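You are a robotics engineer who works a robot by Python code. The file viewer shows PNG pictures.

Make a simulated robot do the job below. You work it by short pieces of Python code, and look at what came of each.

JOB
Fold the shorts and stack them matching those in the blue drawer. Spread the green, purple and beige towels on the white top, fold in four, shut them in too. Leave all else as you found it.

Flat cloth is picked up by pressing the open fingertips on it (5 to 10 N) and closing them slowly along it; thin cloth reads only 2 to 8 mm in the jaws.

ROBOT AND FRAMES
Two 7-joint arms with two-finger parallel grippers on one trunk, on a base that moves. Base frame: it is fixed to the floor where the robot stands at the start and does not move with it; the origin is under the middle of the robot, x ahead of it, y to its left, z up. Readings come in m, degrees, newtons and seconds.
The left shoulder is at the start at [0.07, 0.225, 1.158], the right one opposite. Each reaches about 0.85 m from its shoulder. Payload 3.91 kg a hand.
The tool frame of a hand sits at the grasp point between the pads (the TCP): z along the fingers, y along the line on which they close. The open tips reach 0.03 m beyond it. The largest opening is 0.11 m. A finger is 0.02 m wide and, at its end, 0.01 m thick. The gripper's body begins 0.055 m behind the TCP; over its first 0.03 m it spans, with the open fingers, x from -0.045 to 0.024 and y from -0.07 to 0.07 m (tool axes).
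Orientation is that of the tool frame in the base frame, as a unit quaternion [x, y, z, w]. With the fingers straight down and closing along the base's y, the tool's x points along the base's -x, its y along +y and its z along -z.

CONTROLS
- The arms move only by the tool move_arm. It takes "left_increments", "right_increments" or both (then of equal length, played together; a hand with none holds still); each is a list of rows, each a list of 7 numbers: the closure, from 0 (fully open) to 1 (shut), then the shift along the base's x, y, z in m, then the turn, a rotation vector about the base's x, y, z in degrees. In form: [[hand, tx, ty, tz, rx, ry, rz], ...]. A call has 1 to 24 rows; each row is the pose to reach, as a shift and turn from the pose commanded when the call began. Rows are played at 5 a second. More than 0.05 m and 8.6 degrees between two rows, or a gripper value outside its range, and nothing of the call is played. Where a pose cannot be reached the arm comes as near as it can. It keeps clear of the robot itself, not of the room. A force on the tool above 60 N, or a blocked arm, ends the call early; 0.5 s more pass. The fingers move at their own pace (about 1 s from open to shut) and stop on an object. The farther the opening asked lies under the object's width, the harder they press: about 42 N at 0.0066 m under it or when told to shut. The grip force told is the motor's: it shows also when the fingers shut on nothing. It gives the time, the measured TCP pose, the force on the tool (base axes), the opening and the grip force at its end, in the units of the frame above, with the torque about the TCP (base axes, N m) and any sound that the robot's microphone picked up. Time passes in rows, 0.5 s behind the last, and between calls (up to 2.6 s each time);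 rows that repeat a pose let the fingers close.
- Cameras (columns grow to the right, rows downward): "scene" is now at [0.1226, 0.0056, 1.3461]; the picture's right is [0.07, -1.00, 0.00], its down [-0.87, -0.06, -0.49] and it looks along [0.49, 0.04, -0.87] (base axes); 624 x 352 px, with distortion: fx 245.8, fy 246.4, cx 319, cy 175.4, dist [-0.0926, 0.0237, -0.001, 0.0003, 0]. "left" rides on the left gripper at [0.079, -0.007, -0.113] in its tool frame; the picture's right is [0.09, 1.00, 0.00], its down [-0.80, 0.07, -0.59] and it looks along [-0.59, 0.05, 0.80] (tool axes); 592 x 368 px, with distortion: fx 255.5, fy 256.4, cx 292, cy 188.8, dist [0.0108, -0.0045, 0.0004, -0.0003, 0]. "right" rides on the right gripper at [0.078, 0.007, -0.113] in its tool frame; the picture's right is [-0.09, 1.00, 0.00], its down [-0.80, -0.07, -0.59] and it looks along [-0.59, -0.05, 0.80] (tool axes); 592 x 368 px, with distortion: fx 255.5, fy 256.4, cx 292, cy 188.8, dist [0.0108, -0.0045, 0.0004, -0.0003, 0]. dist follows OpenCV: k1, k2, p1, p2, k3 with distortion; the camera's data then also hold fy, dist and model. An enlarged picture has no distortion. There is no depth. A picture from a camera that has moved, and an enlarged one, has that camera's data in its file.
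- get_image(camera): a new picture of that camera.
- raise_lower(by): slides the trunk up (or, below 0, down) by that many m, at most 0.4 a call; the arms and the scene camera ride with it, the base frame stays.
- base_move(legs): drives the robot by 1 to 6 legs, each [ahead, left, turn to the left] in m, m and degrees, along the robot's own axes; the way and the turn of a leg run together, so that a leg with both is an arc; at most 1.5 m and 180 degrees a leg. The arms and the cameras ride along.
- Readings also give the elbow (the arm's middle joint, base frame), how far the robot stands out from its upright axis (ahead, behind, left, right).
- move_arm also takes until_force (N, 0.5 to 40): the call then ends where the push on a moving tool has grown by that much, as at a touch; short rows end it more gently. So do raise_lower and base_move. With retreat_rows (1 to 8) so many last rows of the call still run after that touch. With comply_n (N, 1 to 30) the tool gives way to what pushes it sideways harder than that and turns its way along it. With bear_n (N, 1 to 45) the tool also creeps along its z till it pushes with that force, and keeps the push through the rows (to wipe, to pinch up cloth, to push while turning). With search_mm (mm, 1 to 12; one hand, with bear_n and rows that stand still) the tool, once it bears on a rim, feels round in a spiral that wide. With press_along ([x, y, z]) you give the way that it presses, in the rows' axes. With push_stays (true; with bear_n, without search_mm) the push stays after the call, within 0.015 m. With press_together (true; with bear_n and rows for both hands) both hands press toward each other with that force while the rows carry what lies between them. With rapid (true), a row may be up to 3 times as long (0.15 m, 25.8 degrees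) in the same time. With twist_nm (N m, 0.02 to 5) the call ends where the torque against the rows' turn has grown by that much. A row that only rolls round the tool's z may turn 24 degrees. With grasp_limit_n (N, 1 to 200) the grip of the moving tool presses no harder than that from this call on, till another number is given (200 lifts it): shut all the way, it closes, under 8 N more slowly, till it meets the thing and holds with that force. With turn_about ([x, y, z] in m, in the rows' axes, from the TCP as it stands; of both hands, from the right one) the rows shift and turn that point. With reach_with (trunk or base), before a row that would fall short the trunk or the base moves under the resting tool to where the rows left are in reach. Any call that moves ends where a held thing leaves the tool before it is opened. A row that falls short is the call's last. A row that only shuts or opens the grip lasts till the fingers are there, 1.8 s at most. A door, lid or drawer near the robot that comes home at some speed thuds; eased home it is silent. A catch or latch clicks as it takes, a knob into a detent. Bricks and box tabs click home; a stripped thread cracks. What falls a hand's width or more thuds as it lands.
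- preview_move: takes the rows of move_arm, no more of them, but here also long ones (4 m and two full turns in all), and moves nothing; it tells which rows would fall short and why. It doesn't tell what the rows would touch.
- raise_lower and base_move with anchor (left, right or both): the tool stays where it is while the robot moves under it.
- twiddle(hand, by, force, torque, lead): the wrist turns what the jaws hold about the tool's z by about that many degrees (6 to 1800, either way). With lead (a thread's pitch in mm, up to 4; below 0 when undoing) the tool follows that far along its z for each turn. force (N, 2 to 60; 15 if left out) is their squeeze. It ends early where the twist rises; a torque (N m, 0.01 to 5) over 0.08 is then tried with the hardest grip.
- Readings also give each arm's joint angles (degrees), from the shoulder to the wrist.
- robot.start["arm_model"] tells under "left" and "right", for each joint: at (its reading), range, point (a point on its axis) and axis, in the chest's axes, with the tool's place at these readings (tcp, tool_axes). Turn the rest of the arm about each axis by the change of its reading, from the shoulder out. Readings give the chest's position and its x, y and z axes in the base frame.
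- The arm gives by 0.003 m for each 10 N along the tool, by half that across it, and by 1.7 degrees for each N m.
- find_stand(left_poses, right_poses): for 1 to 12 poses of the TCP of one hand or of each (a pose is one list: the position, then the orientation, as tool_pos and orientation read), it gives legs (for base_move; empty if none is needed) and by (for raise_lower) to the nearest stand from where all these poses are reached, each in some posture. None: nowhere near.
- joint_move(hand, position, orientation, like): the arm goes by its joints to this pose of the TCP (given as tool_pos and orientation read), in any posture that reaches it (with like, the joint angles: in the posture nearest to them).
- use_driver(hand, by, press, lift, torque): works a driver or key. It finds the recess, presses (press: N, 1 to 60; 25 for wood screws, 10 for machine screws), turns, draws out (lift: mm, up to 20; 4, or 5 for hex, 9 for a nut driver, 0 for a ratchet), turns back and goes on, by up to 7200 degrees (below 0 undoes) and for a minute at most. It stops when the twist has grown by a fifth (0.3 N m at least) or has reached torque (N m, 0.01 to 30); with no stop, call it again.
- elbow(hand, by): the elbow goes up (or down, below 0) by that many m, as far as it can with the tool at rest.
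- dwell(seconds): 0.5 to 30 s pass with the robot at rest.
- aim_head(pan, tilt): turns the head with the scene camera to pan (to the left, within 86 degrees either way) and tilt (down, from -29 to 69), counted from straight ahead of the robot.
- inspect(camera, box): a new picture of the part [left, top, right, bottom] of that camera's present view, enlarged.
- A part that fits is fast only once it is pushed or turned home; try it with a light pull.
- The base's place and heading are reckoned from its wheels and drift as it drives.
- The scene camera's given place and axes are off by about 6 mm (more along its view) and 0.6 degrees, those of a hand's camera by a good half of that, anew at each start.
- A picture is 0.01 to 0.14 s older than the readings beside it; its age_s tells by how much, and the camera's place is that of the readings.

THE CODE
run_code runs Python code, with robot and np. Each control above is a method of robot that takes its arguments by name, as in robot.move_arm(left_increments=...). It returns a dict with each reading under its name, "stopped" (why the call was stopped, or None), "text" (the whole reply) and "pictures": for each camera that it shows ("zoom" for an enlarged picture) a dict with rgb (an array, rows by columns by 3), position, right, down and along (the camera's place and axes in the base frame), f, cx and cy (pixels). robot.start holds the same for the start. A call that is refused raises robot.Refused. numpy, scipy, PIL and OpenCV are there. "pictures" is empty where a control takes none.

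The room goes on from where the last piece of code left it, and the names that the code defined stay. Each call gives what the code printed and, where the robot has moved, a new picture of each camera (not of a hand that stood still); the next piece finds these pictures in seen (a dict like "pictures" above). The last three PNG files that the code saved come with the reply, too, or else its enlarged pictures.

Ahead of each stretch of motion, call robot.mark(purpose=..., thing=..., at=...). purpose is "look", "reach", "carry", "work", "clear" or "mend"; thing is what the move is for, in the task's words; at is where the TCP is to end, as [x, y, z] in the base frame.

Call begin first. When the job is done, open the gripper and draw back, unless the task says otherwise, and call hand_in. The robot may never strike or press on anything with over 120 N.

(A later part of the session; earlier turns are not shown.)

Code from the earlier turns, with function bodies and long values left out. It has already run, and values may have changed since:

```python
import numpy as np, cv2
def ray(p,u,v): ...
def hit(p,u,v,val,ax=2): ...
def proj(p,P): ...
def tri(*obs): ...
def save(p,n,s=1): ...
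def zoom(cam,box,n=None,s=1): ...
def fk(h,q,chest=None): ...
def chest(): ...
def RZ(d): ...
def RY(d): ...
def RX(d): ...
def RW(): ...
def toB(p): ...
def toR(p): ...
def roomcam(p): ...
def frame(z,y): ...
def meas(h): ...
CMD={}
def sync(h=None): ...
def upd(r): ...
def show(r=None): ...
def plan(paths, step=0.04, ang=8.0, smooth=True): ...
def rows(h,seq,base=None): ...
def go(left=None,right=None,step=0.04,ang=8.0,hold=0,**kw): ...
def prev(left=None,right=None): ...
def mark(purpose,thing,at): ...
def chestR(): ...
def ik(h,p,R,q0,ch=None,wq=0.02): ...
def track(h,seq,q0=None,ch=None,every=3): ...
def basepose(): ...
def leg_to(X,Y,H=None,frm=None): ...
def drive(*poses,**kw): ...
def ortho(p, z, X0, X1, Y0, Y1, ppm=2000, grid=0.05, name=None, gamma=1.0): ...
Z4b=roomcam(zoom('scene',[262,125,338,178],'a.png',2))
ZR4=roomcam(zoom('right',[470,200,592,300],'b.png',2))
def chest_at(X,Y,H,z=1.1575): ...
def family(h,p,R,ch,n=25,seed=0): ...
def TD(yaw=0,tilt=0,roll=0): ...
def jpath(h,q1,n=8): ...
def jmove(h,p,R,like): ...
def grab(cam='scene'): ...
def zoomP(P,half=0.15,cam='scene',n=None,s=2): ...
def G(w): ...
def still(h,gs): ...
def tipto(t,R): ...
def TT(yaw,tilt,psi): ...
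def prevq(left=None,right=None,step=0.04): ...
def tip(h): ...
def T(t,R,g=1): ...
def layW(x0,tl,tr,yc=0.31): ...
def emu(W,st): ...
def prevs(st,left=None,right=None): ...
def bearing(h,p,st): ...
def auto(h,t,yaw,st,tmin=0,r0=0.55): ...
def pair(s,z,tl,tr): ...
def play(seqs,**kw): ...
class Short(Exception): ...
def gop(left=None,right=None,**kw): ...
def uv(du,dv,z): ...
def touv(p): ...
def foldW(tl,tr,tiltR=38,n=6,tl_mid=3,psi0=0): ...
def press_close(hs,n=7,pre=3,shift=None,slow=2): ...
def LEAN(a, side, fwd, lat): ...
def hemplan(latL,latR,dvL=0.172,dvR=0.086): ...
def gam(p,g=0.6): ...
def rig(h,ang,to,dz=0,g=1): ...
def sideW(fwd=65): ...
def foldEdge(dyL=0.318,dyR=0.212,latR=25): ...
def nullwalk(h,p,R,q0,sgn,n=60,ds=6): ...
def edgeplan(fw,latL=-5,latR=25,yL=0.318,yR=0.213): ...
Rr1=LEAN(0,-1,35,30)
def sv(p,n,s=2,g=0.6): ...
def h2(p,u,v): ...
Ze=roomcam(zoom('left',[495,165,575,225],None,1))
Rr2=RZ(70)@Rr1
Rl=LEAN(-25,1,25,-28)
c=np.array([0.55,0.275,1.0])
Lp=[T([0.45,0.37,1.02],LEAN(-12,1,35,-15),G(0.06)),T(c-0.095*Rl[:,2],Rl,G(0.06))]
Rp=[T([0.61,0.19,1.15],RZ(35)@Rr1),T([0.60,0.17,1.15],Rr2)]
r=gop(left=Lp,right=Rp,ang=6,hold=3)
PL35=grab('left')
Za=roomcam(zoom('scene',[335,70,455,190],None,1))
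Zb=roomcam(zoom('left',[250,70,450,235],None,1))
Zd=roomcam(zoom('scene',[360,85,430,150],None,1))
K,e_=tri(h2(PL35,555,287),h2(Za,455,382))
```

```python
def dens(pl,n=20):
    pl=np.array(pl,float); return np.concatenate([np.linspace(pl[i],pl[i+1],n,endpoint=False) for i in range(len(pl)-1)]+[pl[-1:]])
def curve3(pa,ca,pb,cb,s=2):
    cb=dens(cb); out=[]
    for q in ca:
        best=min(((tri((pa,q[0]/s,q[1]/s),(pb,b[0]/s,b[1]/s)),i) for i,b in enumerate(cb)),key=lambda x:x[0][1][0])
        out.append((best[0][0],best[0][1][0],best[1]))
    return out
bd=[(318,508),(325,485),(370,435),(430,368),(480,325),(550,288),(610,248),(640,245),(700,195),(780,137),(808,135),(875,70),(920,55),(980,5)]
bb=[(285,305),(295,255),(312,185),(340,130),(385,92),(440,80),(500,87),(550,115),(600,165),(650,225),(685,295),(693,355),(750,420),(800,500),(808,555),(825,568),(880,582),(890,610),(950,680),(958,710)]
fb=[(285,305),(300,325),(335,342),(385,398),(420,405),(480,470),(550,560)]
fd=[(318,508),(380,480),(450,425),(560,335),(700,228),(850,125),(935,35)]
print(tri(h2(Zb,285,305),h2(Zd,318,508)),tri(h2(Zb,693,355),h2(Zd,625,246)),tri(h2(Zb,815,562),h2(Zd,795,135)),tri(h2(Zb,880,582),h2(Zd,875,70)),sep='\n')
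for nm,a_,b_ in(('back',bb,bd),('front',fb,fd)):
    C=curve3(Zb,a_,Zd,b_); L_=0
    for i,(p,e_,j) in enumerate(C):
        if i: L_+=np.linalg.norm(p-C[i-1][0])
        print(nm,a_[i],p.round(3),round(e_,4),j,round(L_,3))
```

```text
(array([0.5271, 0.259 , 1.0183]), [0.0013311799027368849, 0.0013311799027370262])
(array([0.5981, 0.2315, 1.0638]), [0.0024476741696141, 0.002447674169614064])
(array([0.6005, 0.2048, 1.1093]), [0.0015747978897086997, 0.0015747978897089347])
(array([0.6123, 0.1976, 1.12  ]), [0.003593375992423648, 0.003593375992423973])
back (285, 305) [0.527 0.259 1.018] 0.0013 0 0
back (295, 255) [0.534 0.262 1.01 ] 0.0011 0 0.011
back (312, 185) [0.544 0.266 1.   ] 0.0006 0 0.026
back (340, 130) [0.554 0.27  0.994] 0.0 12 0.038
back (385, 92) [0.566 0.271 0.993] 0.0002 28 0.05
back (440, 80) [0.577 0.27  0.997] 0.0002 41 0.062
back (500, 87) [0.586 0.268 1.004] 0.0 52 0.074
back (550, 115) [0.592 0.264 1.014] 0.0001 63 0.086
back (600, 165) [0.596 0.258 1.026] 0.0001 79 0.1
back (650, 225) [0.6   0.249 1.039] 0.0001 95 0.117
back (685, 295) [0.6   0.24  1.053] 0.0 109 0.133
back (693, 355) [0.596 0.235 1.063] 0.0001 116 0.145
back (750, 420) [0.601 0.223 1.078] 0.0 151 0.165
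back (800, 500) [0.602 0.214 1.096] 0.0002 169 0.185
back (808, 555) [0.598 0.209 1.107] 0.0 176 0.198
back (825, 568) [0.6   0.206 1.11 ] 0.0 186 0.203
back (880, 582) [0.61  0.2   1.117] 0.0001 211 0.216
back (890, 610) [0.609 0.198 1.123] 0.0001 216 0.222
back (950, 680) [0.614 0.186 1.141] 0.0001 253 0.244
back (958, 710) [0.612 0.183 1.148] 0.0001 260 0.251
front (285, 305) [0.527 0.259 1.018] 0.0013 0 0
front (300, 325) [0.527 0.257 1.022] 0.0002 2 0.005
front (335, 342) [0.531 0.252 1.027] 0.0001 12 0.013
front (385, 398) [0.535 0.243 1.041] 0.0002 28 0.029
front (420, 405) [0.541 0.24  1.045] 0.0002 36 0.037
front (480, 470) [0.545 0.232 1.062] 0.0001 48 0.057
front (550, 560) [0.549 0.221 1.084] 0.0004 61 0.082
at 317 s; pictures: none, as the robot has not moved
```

```python
Rg=frame([0.08,-0.72,-0.69],[0.99,0.03,-0.06])
Pe=np.array([0.561,0.267,1.004]); tg=Pe+0.024*Rg[:,2]
Lp=[T(Pe-0.03*Rg[:,2],Rg,G(0.095)),T(tg,Rg,G(0.095))]
mark('mend','shorts',Lp[-1][0])
r=gop(left=Lp,step=[0.025,0.018])
PL36=grab('left'); sv(PL36,'PL36.png',2,0.7)
r=play({'left':still('left',[0.3,0.45,0.6,0.75,0.9,1,1,1])}); show(r)
PL37=grab('left'); sv(PL37,'PL37.png',2,0.7)
Za=roomcam(zoom('scene',[335,70,455,190],None,1)); sv(Za,'Za.png',2)
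```

```text
> left joints allow a turn about the tool's z of: [250.0, -160.0]
left p [0.5605 0.2708 1.009 ] z [ 0.08 -0.72 -0.69] y [0.99 0.1  0.01] F [1.7, 1.9, 0.7] w 0.0033 gf 12.3 q [83.0, 21.5, -92.2, 53.5, -66.0, 41.8, 21.6] el [0.24 0.45 1.25]
right p [0.6087 0.1503 1.1717] z [-0.3   0.63 -0.71] y [-0.28 -0.77 -0.57] F [0.4, -0.4, 2.9] w 0.0037 gf 9.5 q [113.6, 37.7, -113.9, 78.6, -45.0, 52.1, 4.7] el [ 0.45 -0.23  1.38]
t 328.8 base [0.0236 0.0169] 21.8 chest z 1.2892 [0.68, 0.26, 0.38, 0.47]
at 329 s; pictures: scene, left, PL36.png, PL37.png, Za.png
```

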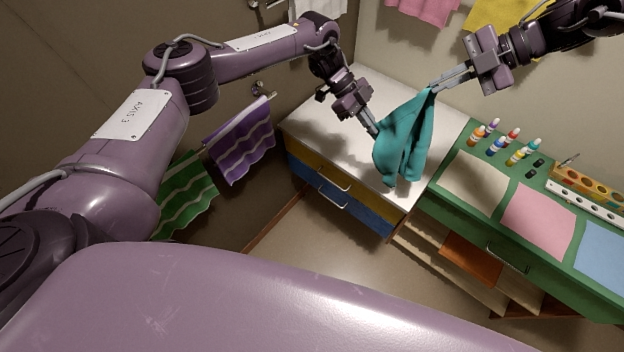

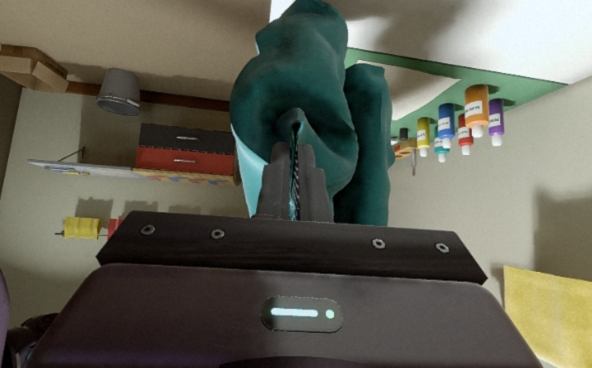

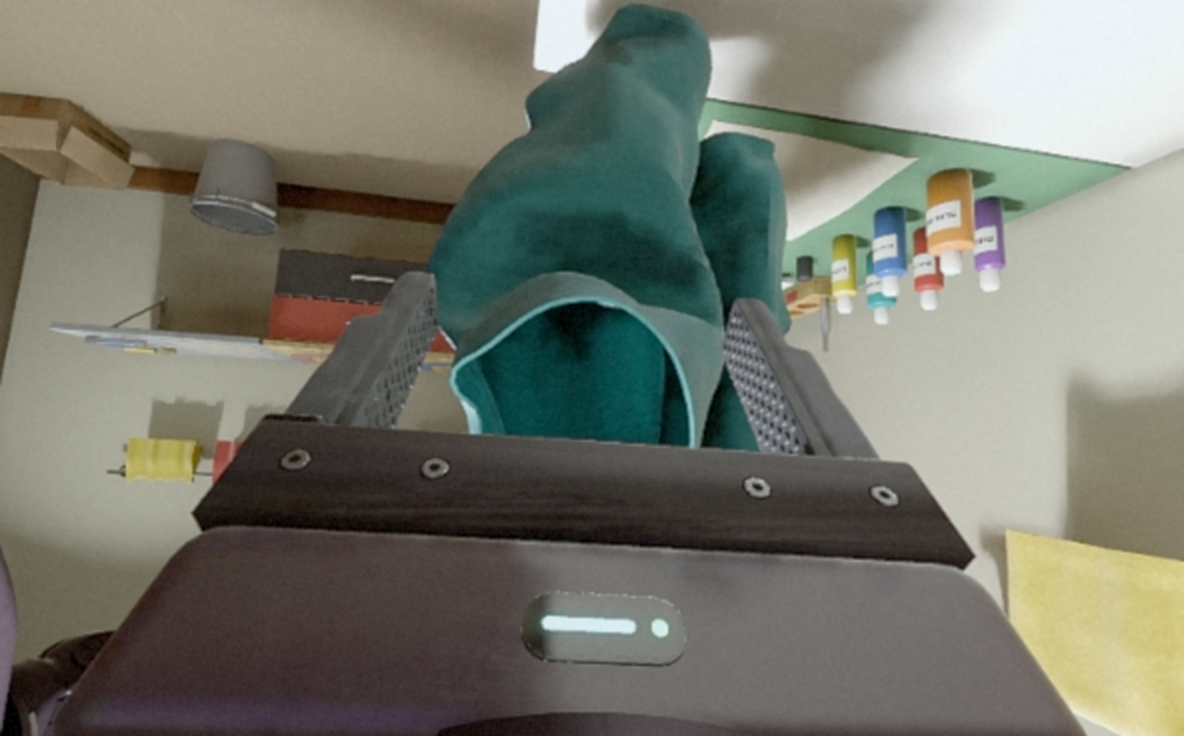

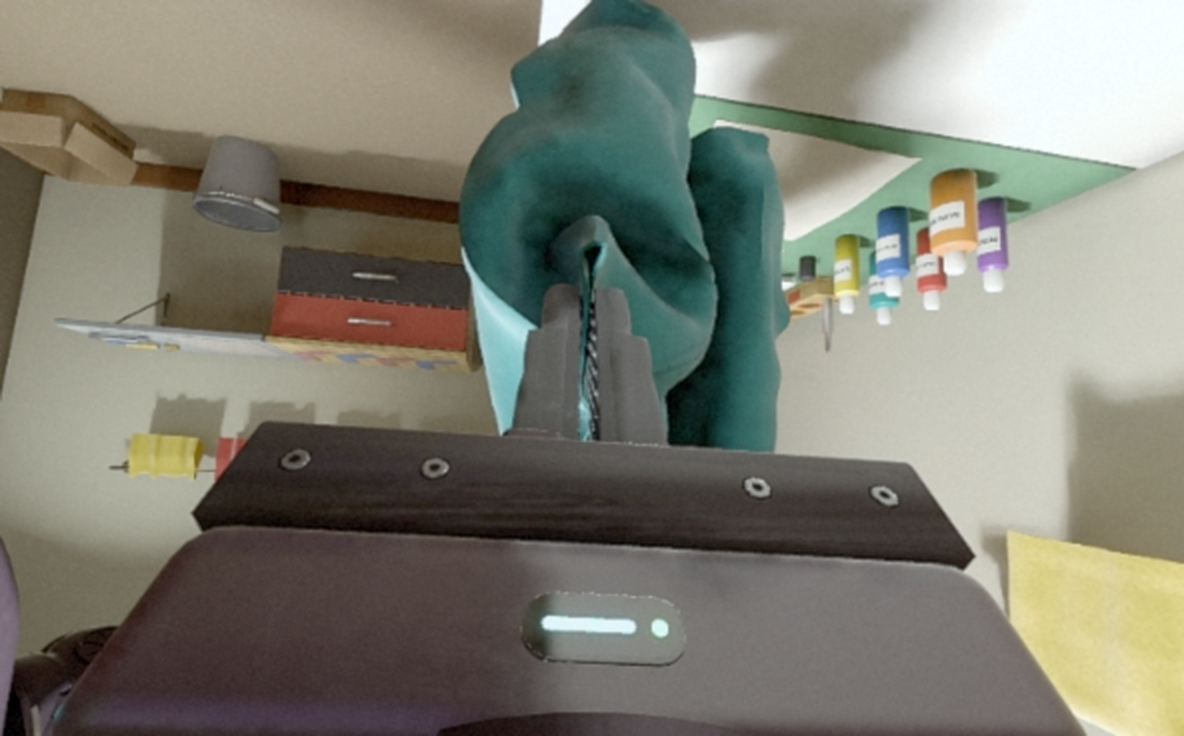

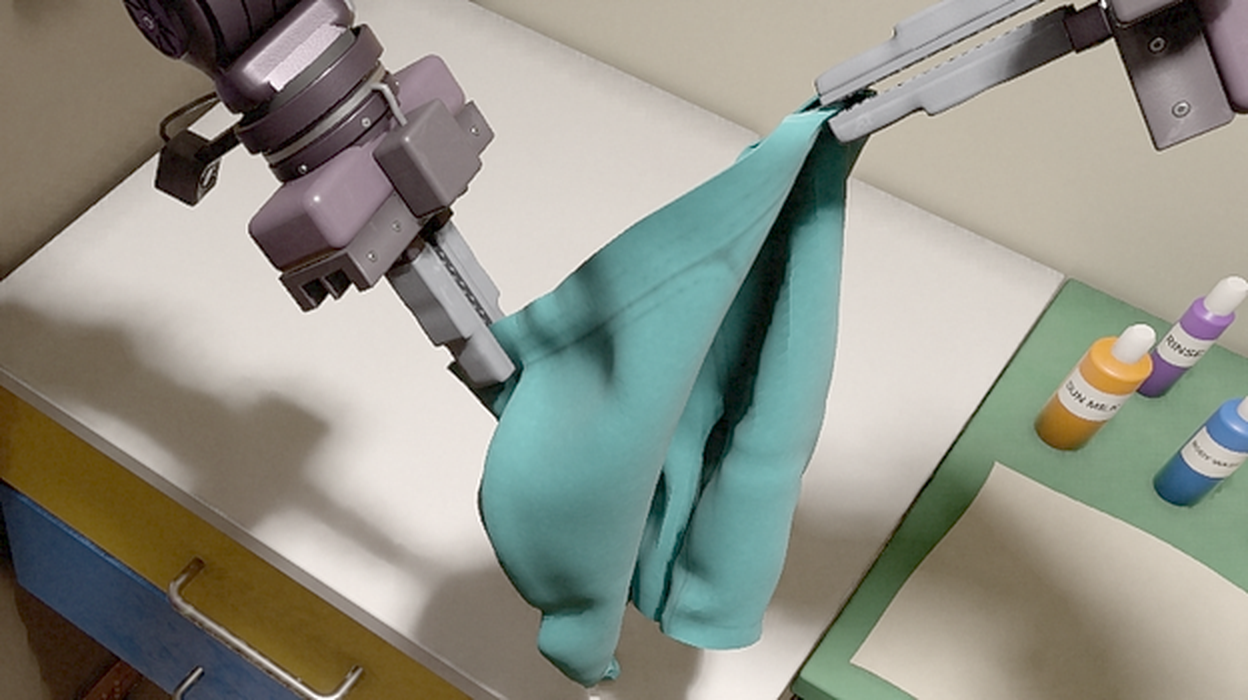

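```python
PR35=grab('right'); sv(PR35,'PR35.png',2,0.6)
sv(Z4b,'Z4b.png',2,0.8); sv(ZR4,'ZR4.png',2,0.8)
bp=basepose(); print(bp)
def loc(P): return RZ(-bp[2])@(np.array(P)-[bp[0],bp[1],0])
for z in (0.1,0.15,0.2):
    print(z,[loc(hit(PL35,u_/2,v_/2,z)).round(3) for u_,v_ in ((105,142),(232,182),(88,190),(10,122),(347,160),(240,238))])
```

```text
(np.float64(0.02358063872026241), np.float64(0.016910750354270532), np.float64(21.85))
0.1 [array([-0.189,  0.048,  0.1  ]), array([-0.191, -0.155,  0.1  ]), array([-0.315,  0.052,  0.1  ]), array([-0.207,  0.164,  0.1  ]), array([-0.033, -0.334,  0.1  ]), array([-0.347, -0.217,  0.1  ])]
0.15 [array([-0.148,  0.056,  0.15 ]), array([-0.151, -0.137,  0.15 ]), array([-0.268,  0.06 ,  0.15 ]), array([-0.166,  0.167,  0.15 ]), array([ 0.   , -0.308,  0.15 ]), array([-0.299, -0.196,  0.15 ])]
0.2 [array([-0.108,  0.065,  0.2  ]), array([-0.11 , -0.119,  0.2  ]), array([-0.222,  0.069,  0.2  ]), array([-0.125,  0.17 ,  0.2  ]), array([ 0.033, -0.281,  0.2  ]), array([-0.251, -0.175,  0.2  ])]
at 329 s; pictures: PR35.png, Z4b.png, ZR4.png
```

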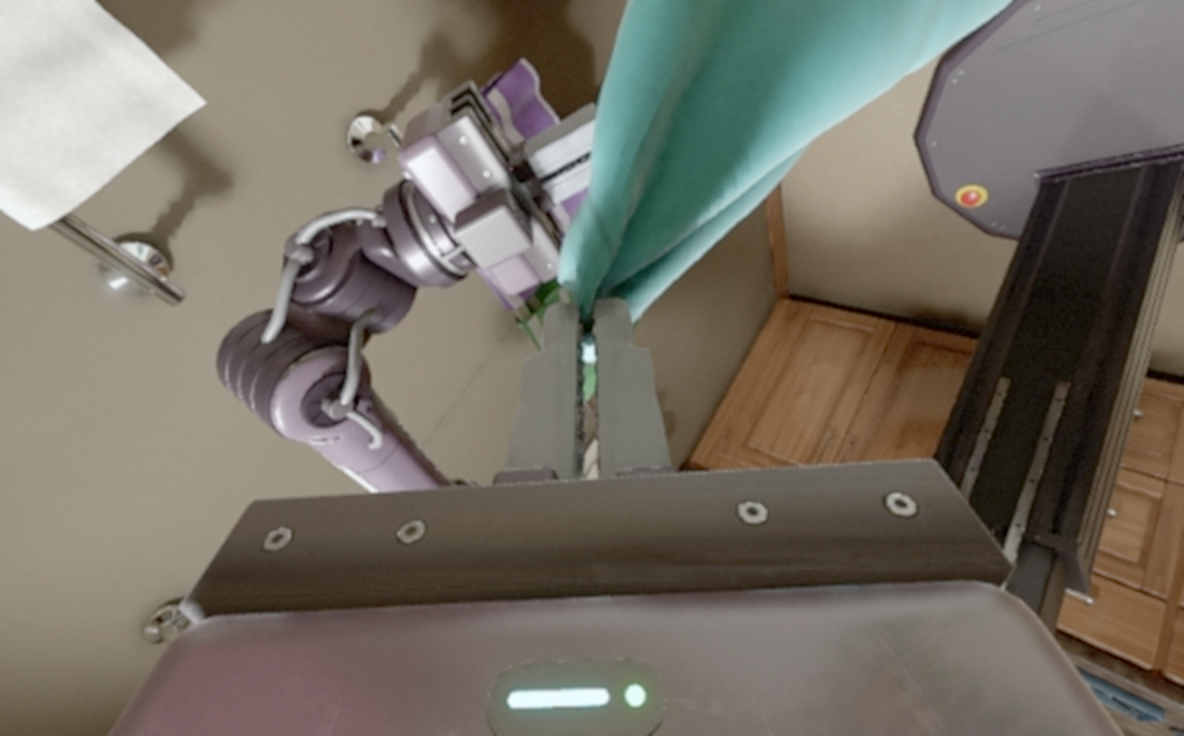

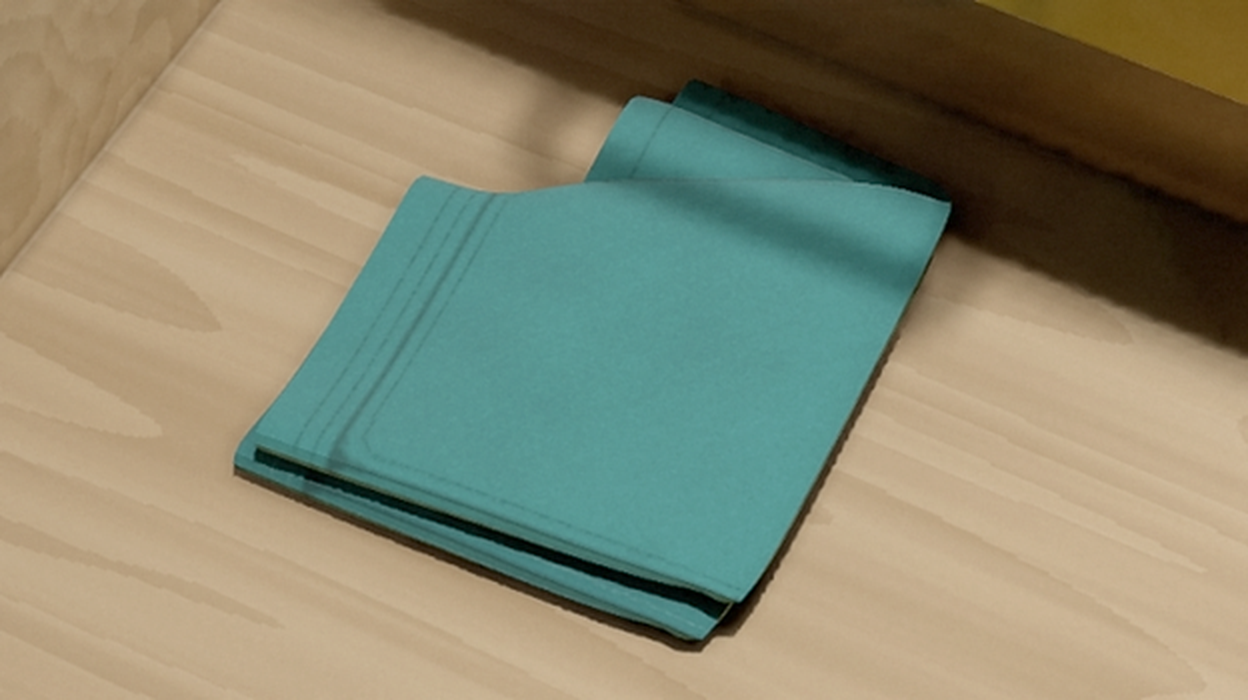

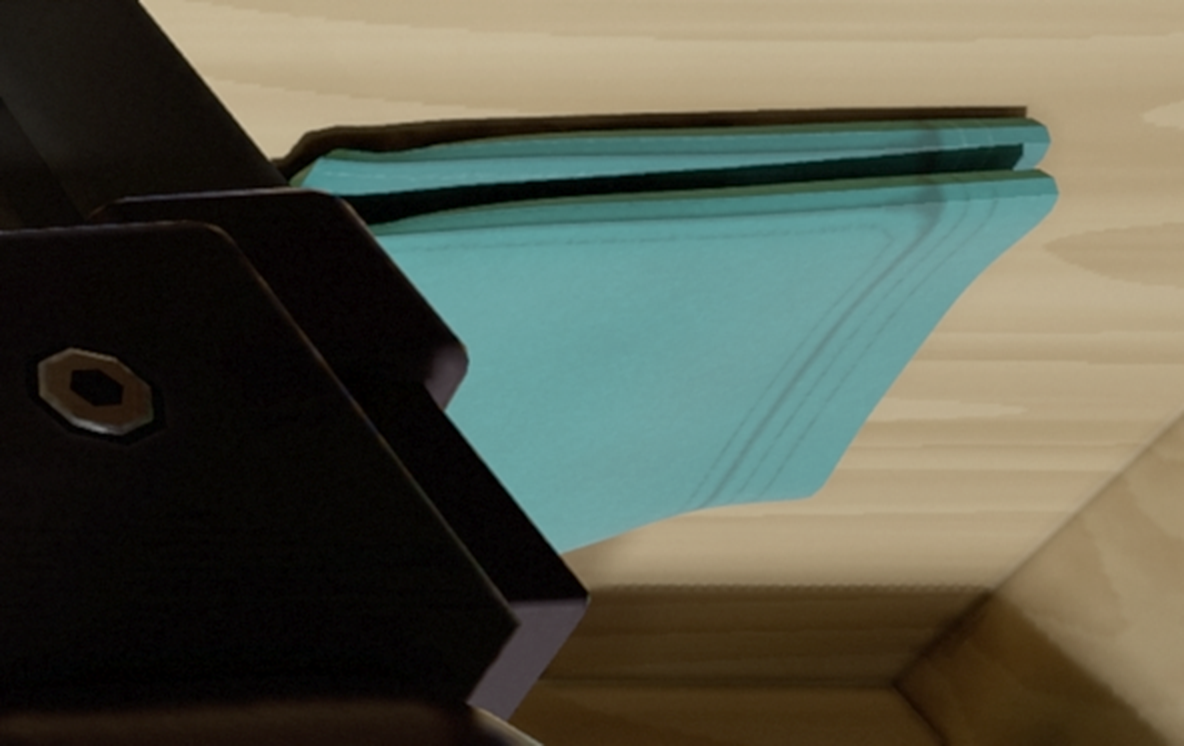

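```python
RLh=LEAN(0,1,25,-12); RRh=LEAN(0,-1,22,22)
Lp=[T([0.585,0.32,1.05],LEAN(0,1,15,-28)),T([0.585,0.356,1.10],RLh)]
Rp=[T([0.592,0.171,1.125],RZ(35)@LEAN(0,-1,28,26)),T([0.585,0.174,1.10],RRh)]
mark('mend','shorts',Lp[-1][0])
r=gop(left=Lp,right=Rp,step=0.025,ang=7,hold=2); show(r)
Za=roomcam(zoom('scene',[300,60,470,200],None,1)); sv(Za,'Za.png',2,0.8)
st=(0.29,-0.13,38)
for X in (0.5,0.55,0.6,0.64,0.72,0.805):
    print(X,prevs(st,left=[T([X,0.356,0.80],LEAN(0,1,30,10))],right=[T([X,0.174,0.80],LEAN(0,-1,15,22))]))
```

```text
> left joints allow a turn about the tool's z of: [220.0, -160.0]
  > right joints allow a turn about the tool's z of: [90.0, -280.0]
left p [0.572  0.3605 1.1275] z [ 0.41 -0.21 -0.89] y [ 0.91 -0.    0.42] F [1.8, -2.7, -1.6] w 0.0033 gf 12.3 q [101.0, 35.7, -93.2, 80.4, -66.6, 9.3, 23.8] el [0.18 0.5  1.34]
right p [0.5742 0.1638 1.1271] z [ 0.35  0.38 -0.86] y [-0.93  0.   -0.38] F [2.4, 1.1, 4.2] w 0.0036 gf 9.1 q [110.8, 36.1, -102.9, 105.4, -62.3, -5.9, 87.5] el [ 0.46 -0.22  1.38]
t 331.7 base [0.0236 0.0169] 21.8 chest z 1.2903 [0.67, 0.26, 0.45, 0.46]
0.5 every row is in reach
0.55 every row is in reach
0.6 every row is in reach
0.64 every row is in reach
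0.72 every row is in reach
0.805 every row is in reach
at 332 s; pictures: scene, right, left, Za.png
```

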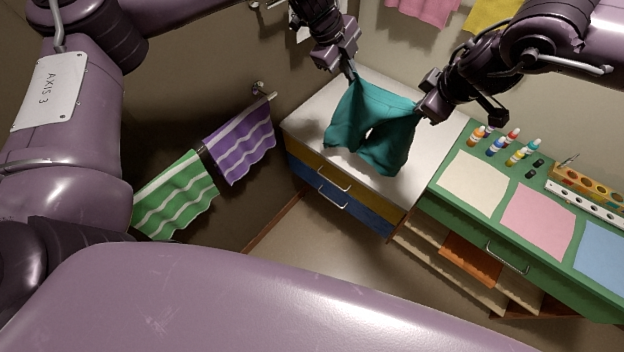

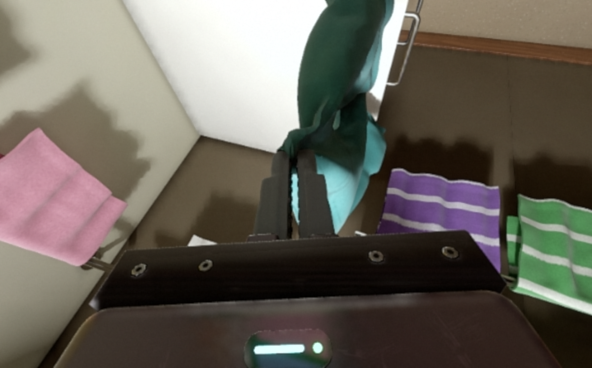

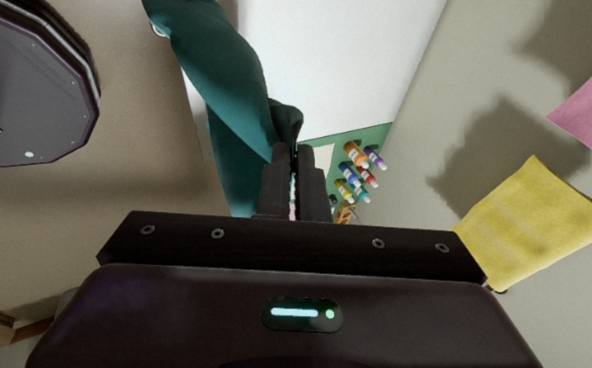

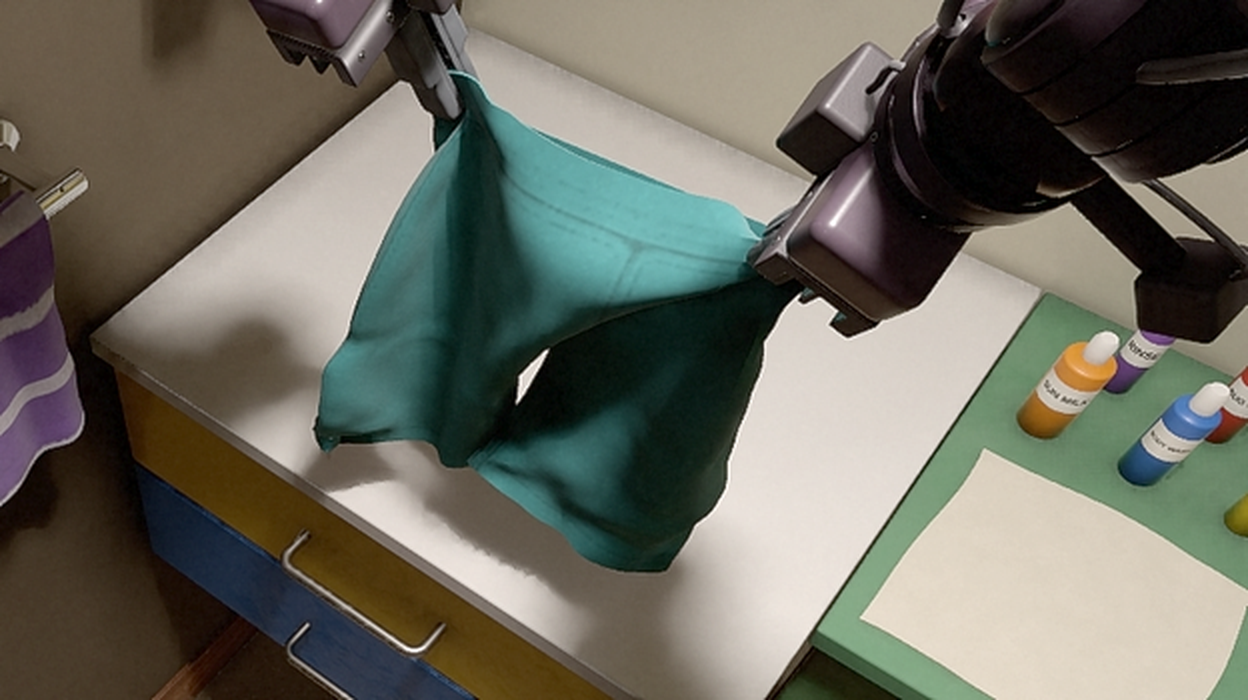

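```python
for f in (0.5,1):
    s_=tuple(np.array(basepose())*(1-f)+np.array(st)*f)
    print(prevs(s_,left=[(CMD['left'][0],CMD['left'][1],1)],right=[(CMD['right'][0],CMD['right'][1],1)]))
mark('carry','shorts',CMD['right'][0])
r=drive(st,anchor='both'); show(r); print(tip('left'),tip('right'))
```

```text
every row is in reach
every row is in reach
left p [0.5621 0.3654 1.1265] z [ 0.42 -0.21 -0.89] y [0.91 0.   0.42] F [2.1, -3.9, -1.2] w 0.0033 gf 11.9 q [103.5, 62.5, -92.9, 104.0, -70.7, 18.0, 6.1] el [0.16 0.39 1.32]
right p [0.5669 0.1687 1.1273] z [ 0.34  0.38 -0.86] y [-0.93 -0.   -0.37] F [0.6, 5.1, 2.4] w 0.0036 gf 9.0 q [115.6, 5.5, -94.6, 117.4, -83.1, -8.8, 146.5] el [ 0.7  -0.1   1.42]
t 341.8 base [ 0.2878 -0.128 ] 38.2 chest z 1.2895 [0.57, 0.26, 0.55, 0.3]
[0.5745 0.3592 1.0999] [0.5771 0.1802 1.1015]
at 342 s; pictures: scene, right, left
```

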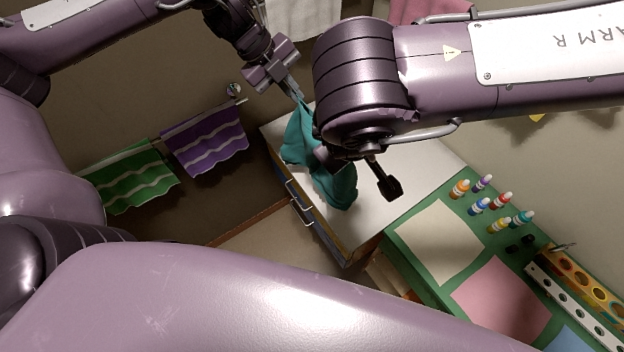

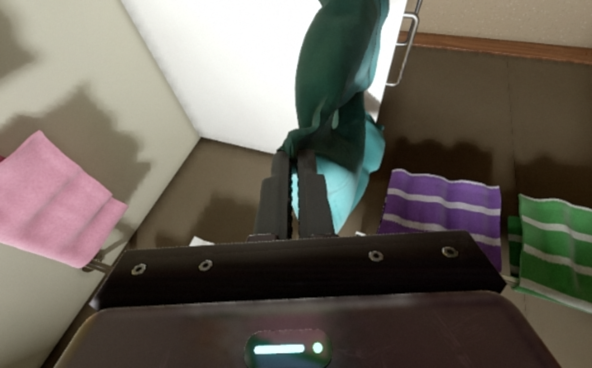

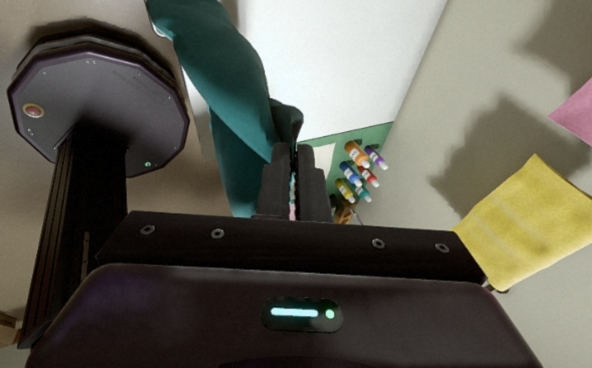

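```python
S38=grab('scene'); PL38=grab('left'); PR38=grab('right')
a1=ortho(S38,0.76,0.45,0.95,-0.05,0.70,ppm=1200,grid=0.05,name='o1.png')
a2=ortho(PL38,0.76,0.45,0.95,-0.05,0.70,ppm=1200,grid=0.05,name='o2.png')
a3=ortho(PR38,0.76,0.45,0.95,-0.05,0.70,ppm=1200,grid=0.05,name='o3.png')
```

```text
at 343 s; pictures: o1.png, o2.png, o3.png
```

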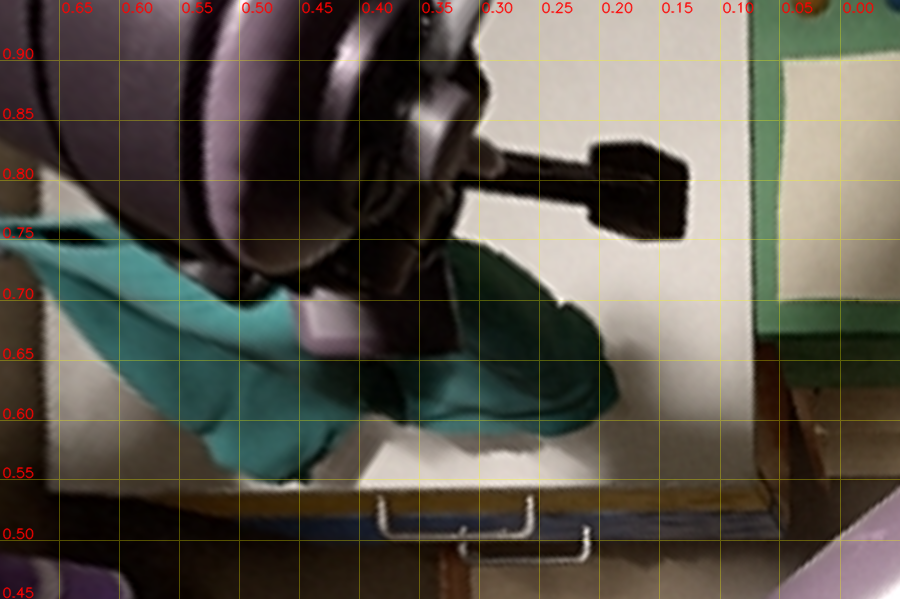

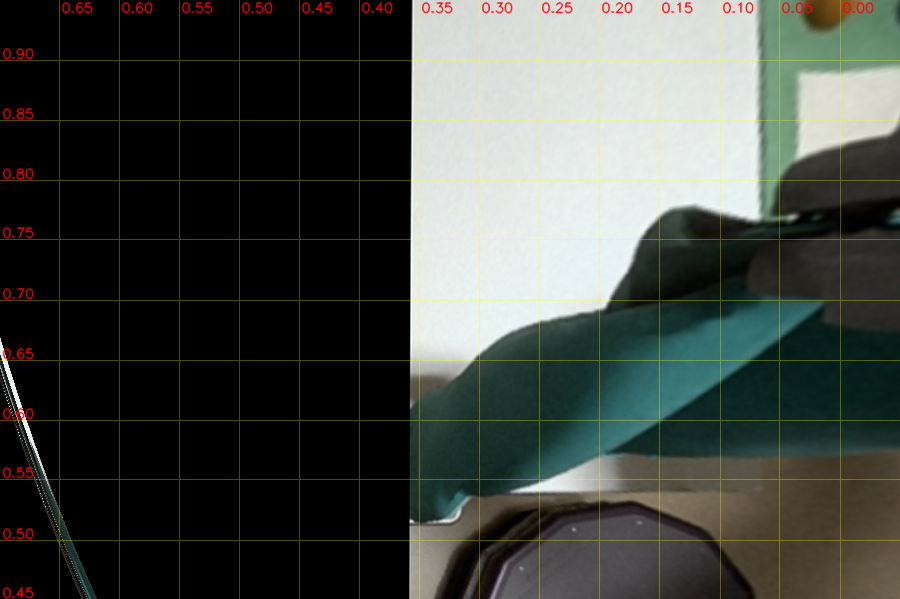

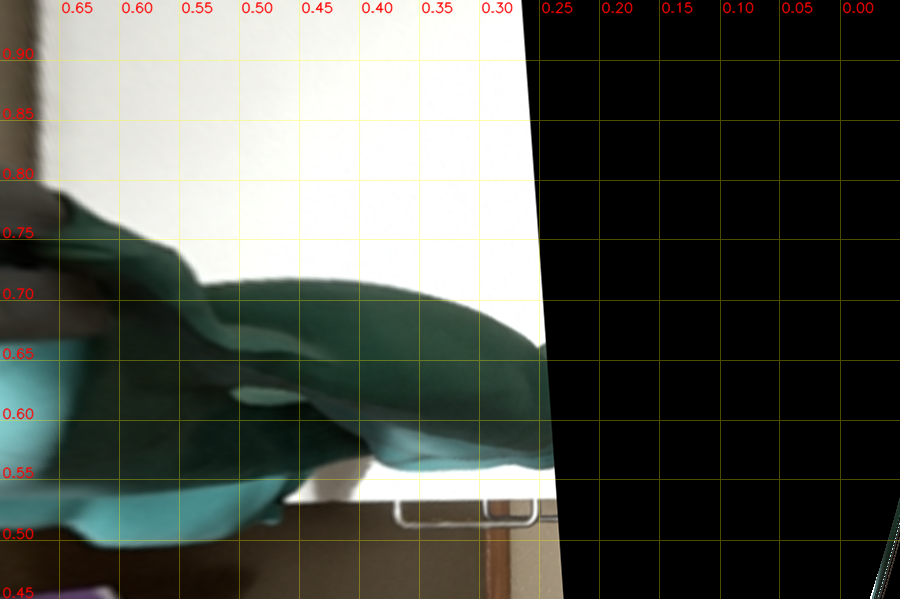

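```python
XE=0.538; yL,yR=0.372,0.188
pts=[(0.50,1.085,20,-8,18,22),(0.485,1.0,15,-5,14,22),(0.49,0.89,12,-3,10,22),(0.54,0.825,12,0,8,22),(0.63,0.80,14,3,8,22),(0.76,0.785,22,8,8,22)]
Lp=[T([X,yL,z],LEAN(0,1,fl,ll)) for X,z,fl,ll,fr,lr in pts]; Rp=[T([X,yR,z],LEAN(0,-1,fr,lr)) for X,z,fl,ll,fr,lr in pts]
print(prevq(Lp+[T([0.795,yL,0.772],LEAN(0,1,25,8))],Rp+[T([0.795,yR,0.772],LEAN(0,-1,8,22))]))
mark('carry','shorts',Rp[-1][0])
r=gop(left=Lp,right=Rp,step=0.025); show(r)
S39=grab('scene'); Z39=zoomP([0.66,0.28,0.76],(0.2,0.24),n='Z39.png')
ortho(Z39,0.765,0.46,0.88,0.02,0.54,ppm=2200,grid=0.05,name='o1.png');
```

```text
every row is in reach
  > left joints allow a turn about the tool's z of: [200.0, -300.0]
  > right joints allow a turn about the tool's z of: [210.0, -280.0]
left p [0.7508 0.3653 0.812 ] z [ 0.36  0.14 -0.92] y [ 0.93 -0.    0.37] F [-0.5, -3.2, -1.3] w 0.0033 gf 11.8 q [71.7, 12.1, -107.2, 45.4, -40.5, -6.1, -1.5] el [0.4  0.3  1.19]
right p [0.7568 0.1761 0.8126] z [ 0.13  0.38 -0.92] y [-0.99 -0.   -0.14] F [2.5, 3.6, 2.1] w 0.0036 gf 9.1 q [81.2, 19.6, -123.8, 79.0, -31.2, -12.7, 95.3] el [ 0.76 -0.15  1.23]
t 347.8 base [ 0.2878 -0.128 ] 38.2 chest z 1.2889 [0.7, 0.26, 0.34, 0.39]
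at 348 s; pictures: scene, right, left, Z39.png, o1.png
```

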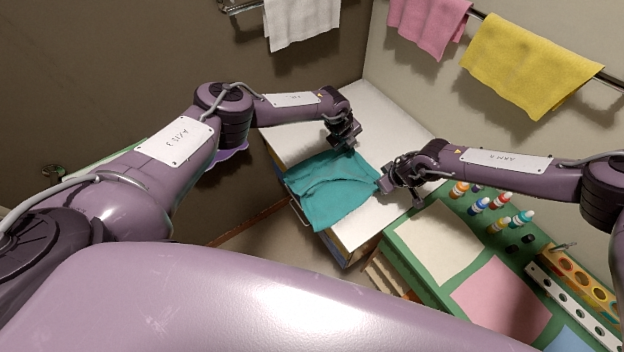

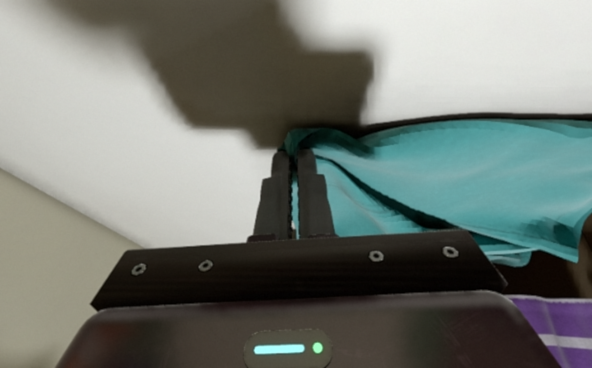

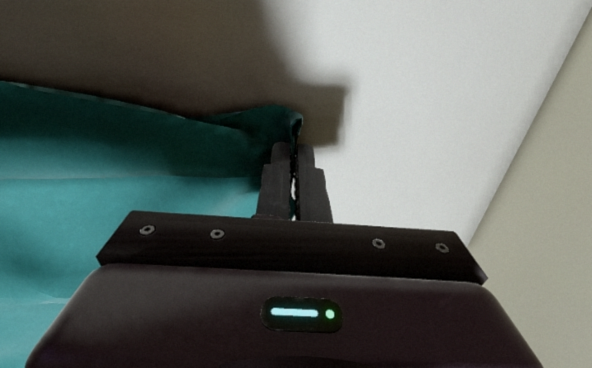

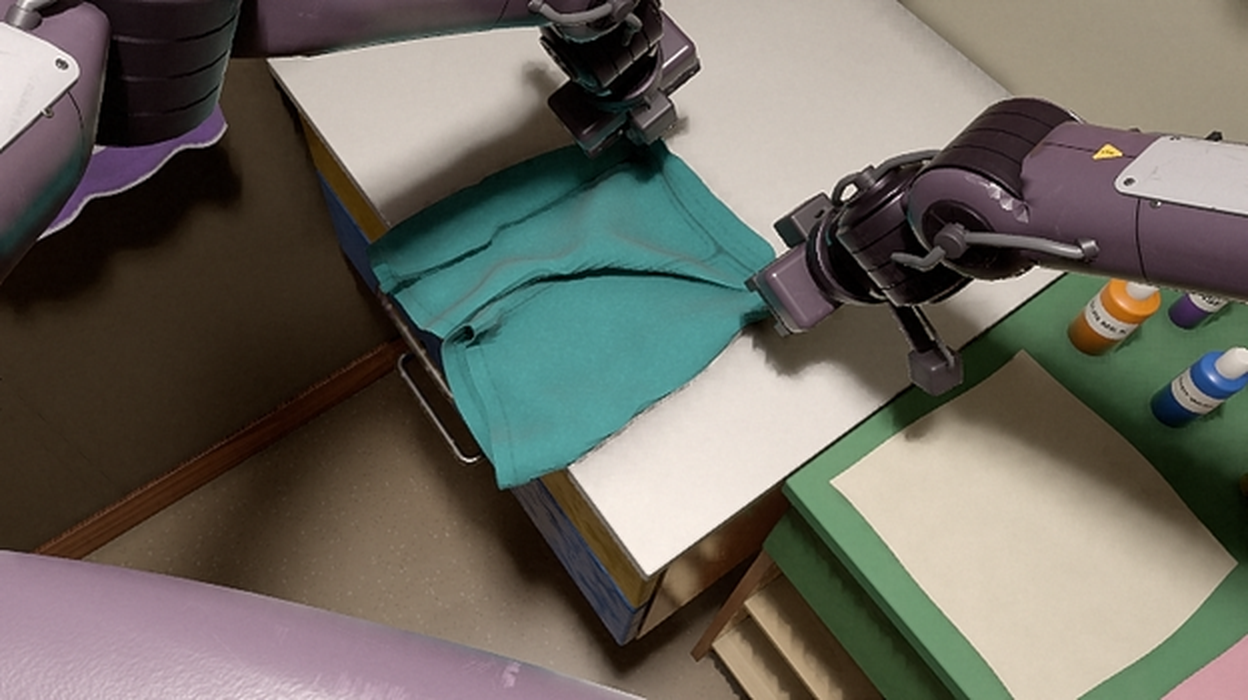

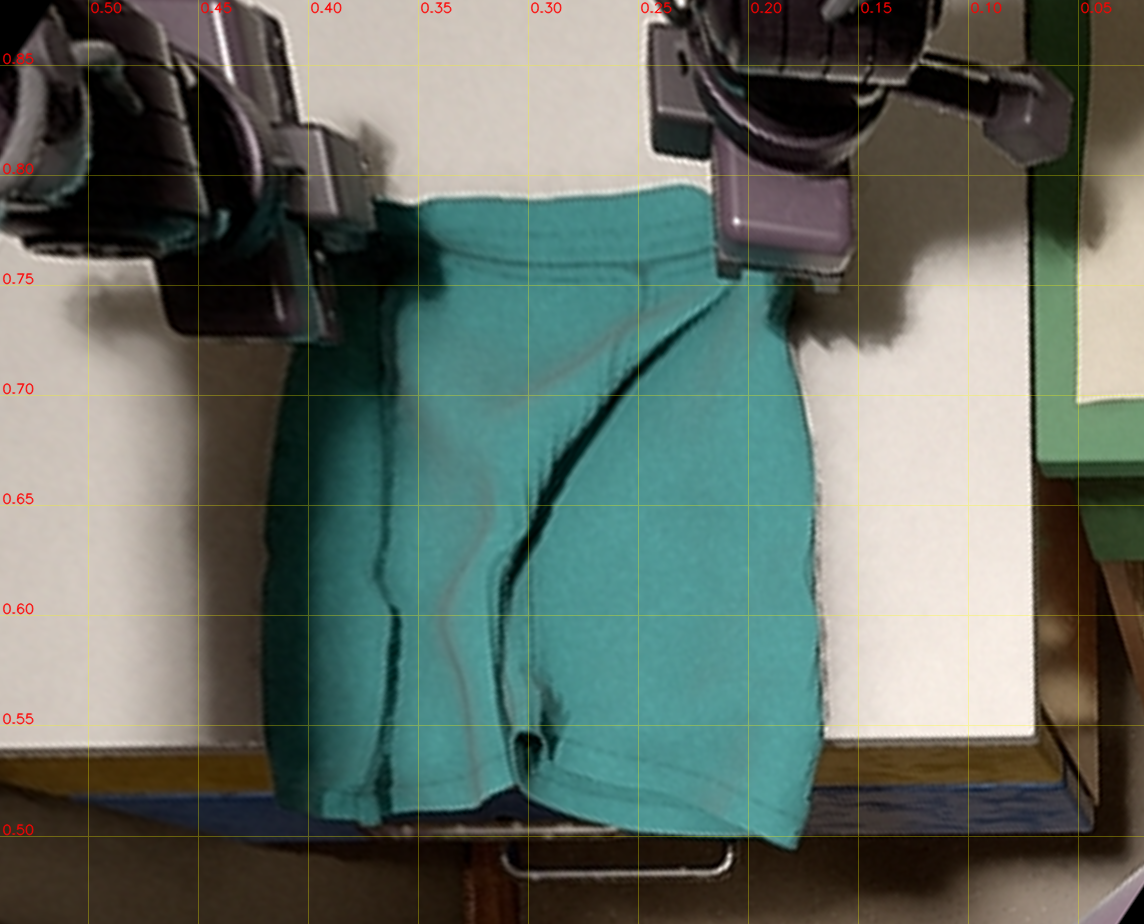

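```python
RLa=LEAN(0,1,22,-15); RRa=frame([0.0,0.72,-0.69],[-1,0,0]); print(RRa.round(2), LEAN(0,-1,0,45).round(2))
Lp=[T([0.70,0.368,0.93],LEAN(0,1,20,0)),T([0.65,0.36,1.07],LEAN(0,1,20,-10)),T([0.645,0.35,1.155],RLa)]
Rp=[T([0.70,0.19,0.92],LEAN(0,-1,8,25)),T([0.65,0.20,1.0],LEAN(0,-1,4,35)),T([0.645,0.26,1.0],RRa)]
print(prevq(Lp,Rp))
mark('mend','shorts',Lp[-1][0])
r=gop(left=Lp,right=Rp,step=0.028)
p,R=CMD['right']
r=play({'right':[(p,R,0.7),(p,R,0.4),(p,R,0.2),(p-0.02*R[:,2],R,G(0.095)),(p-0.05*R[:,2],R,G(0.095)),(p-0.08*R[:,2],R,G(0.095)),(p-0.10*R[:,2],R,G(0.095))]}); show(r)
```

```text
[[-0.   -1.    0.  ]
 [-0.69  0.    0.72]
 [-0.72  0.   -0.69]] [[-0.   -1.    0.  ]
 [-0.71  0.    0.71]
 [-0.71  0.   -0.71]]
every row is in reach
  > right joints allow a turn about the tool's z of: [60.0, -300.0]
left p [0.6347 0.3569 1.1819] z [ 0.36 -0.26 -0.9 ] y [ 0.93 -0.    0.38] F [0.8, 0.5, 1.1] w 0.0033 gf 11.8 q [114.4, 44.4, -101.4, 86.2, -72.2, 29.7, 7.7] el [0.25 0.38 1.38]
right p [0.6465 0.1647 1.09  ] z [ 0.    0.72 -0.69] y [-1.  0. -0.] F [3.0, 0.4, 3.1] w 0.0947 gf 0.0 q [102.8, 44.8, -106.5, 126.6, -36.8, -18.9, 113.0] el [ 0.78 -0.28  1.33]
t 355.9 base [ 0.2878 -0.128 ] 38.2 chest z 1.2885 [0.63, 0.26, 0.5, 0.49]
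at 356 s; pictures: scene, right, left
```

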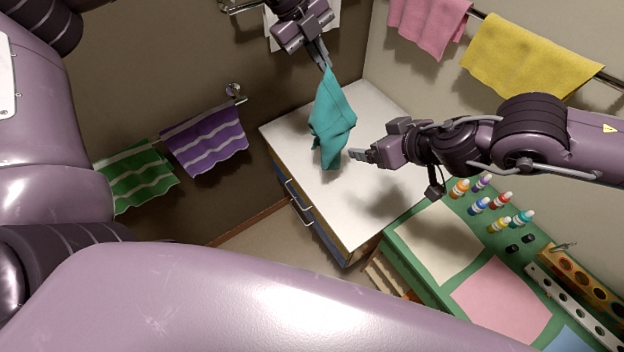

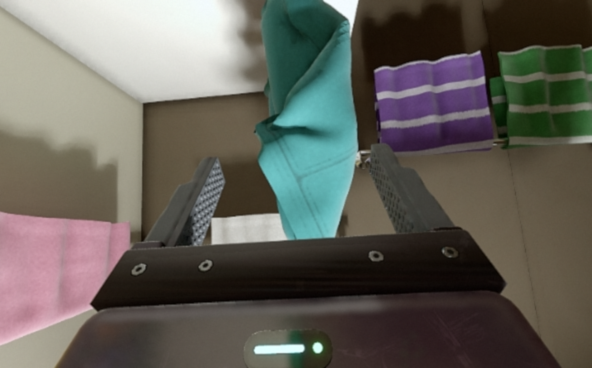

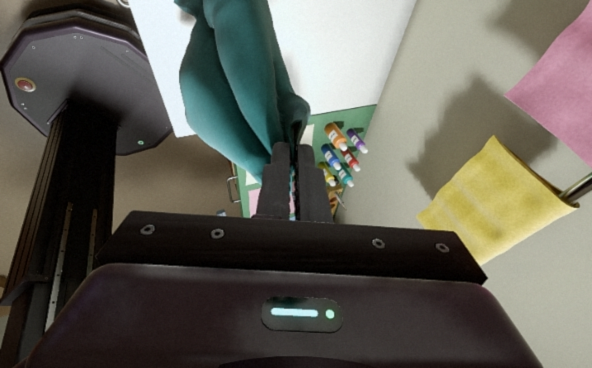

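```python
Za=roomcam(zoom('scene',[290,55,380,180],None,1)); sv(Za,'Za.png',2,0.8)
Zb=roomcam(zoom('right',[220,60,380,245],None,1)); sv(Zb,'Zb.png',2,0.9)
Zc=roomcam(zoom('left',[160,0,330,225],None,1)); sv(Zc,'Zc.png',2,0.6)
```

```text
at 360 s; pictures: Za.png, Zb.png, Zc.png
```

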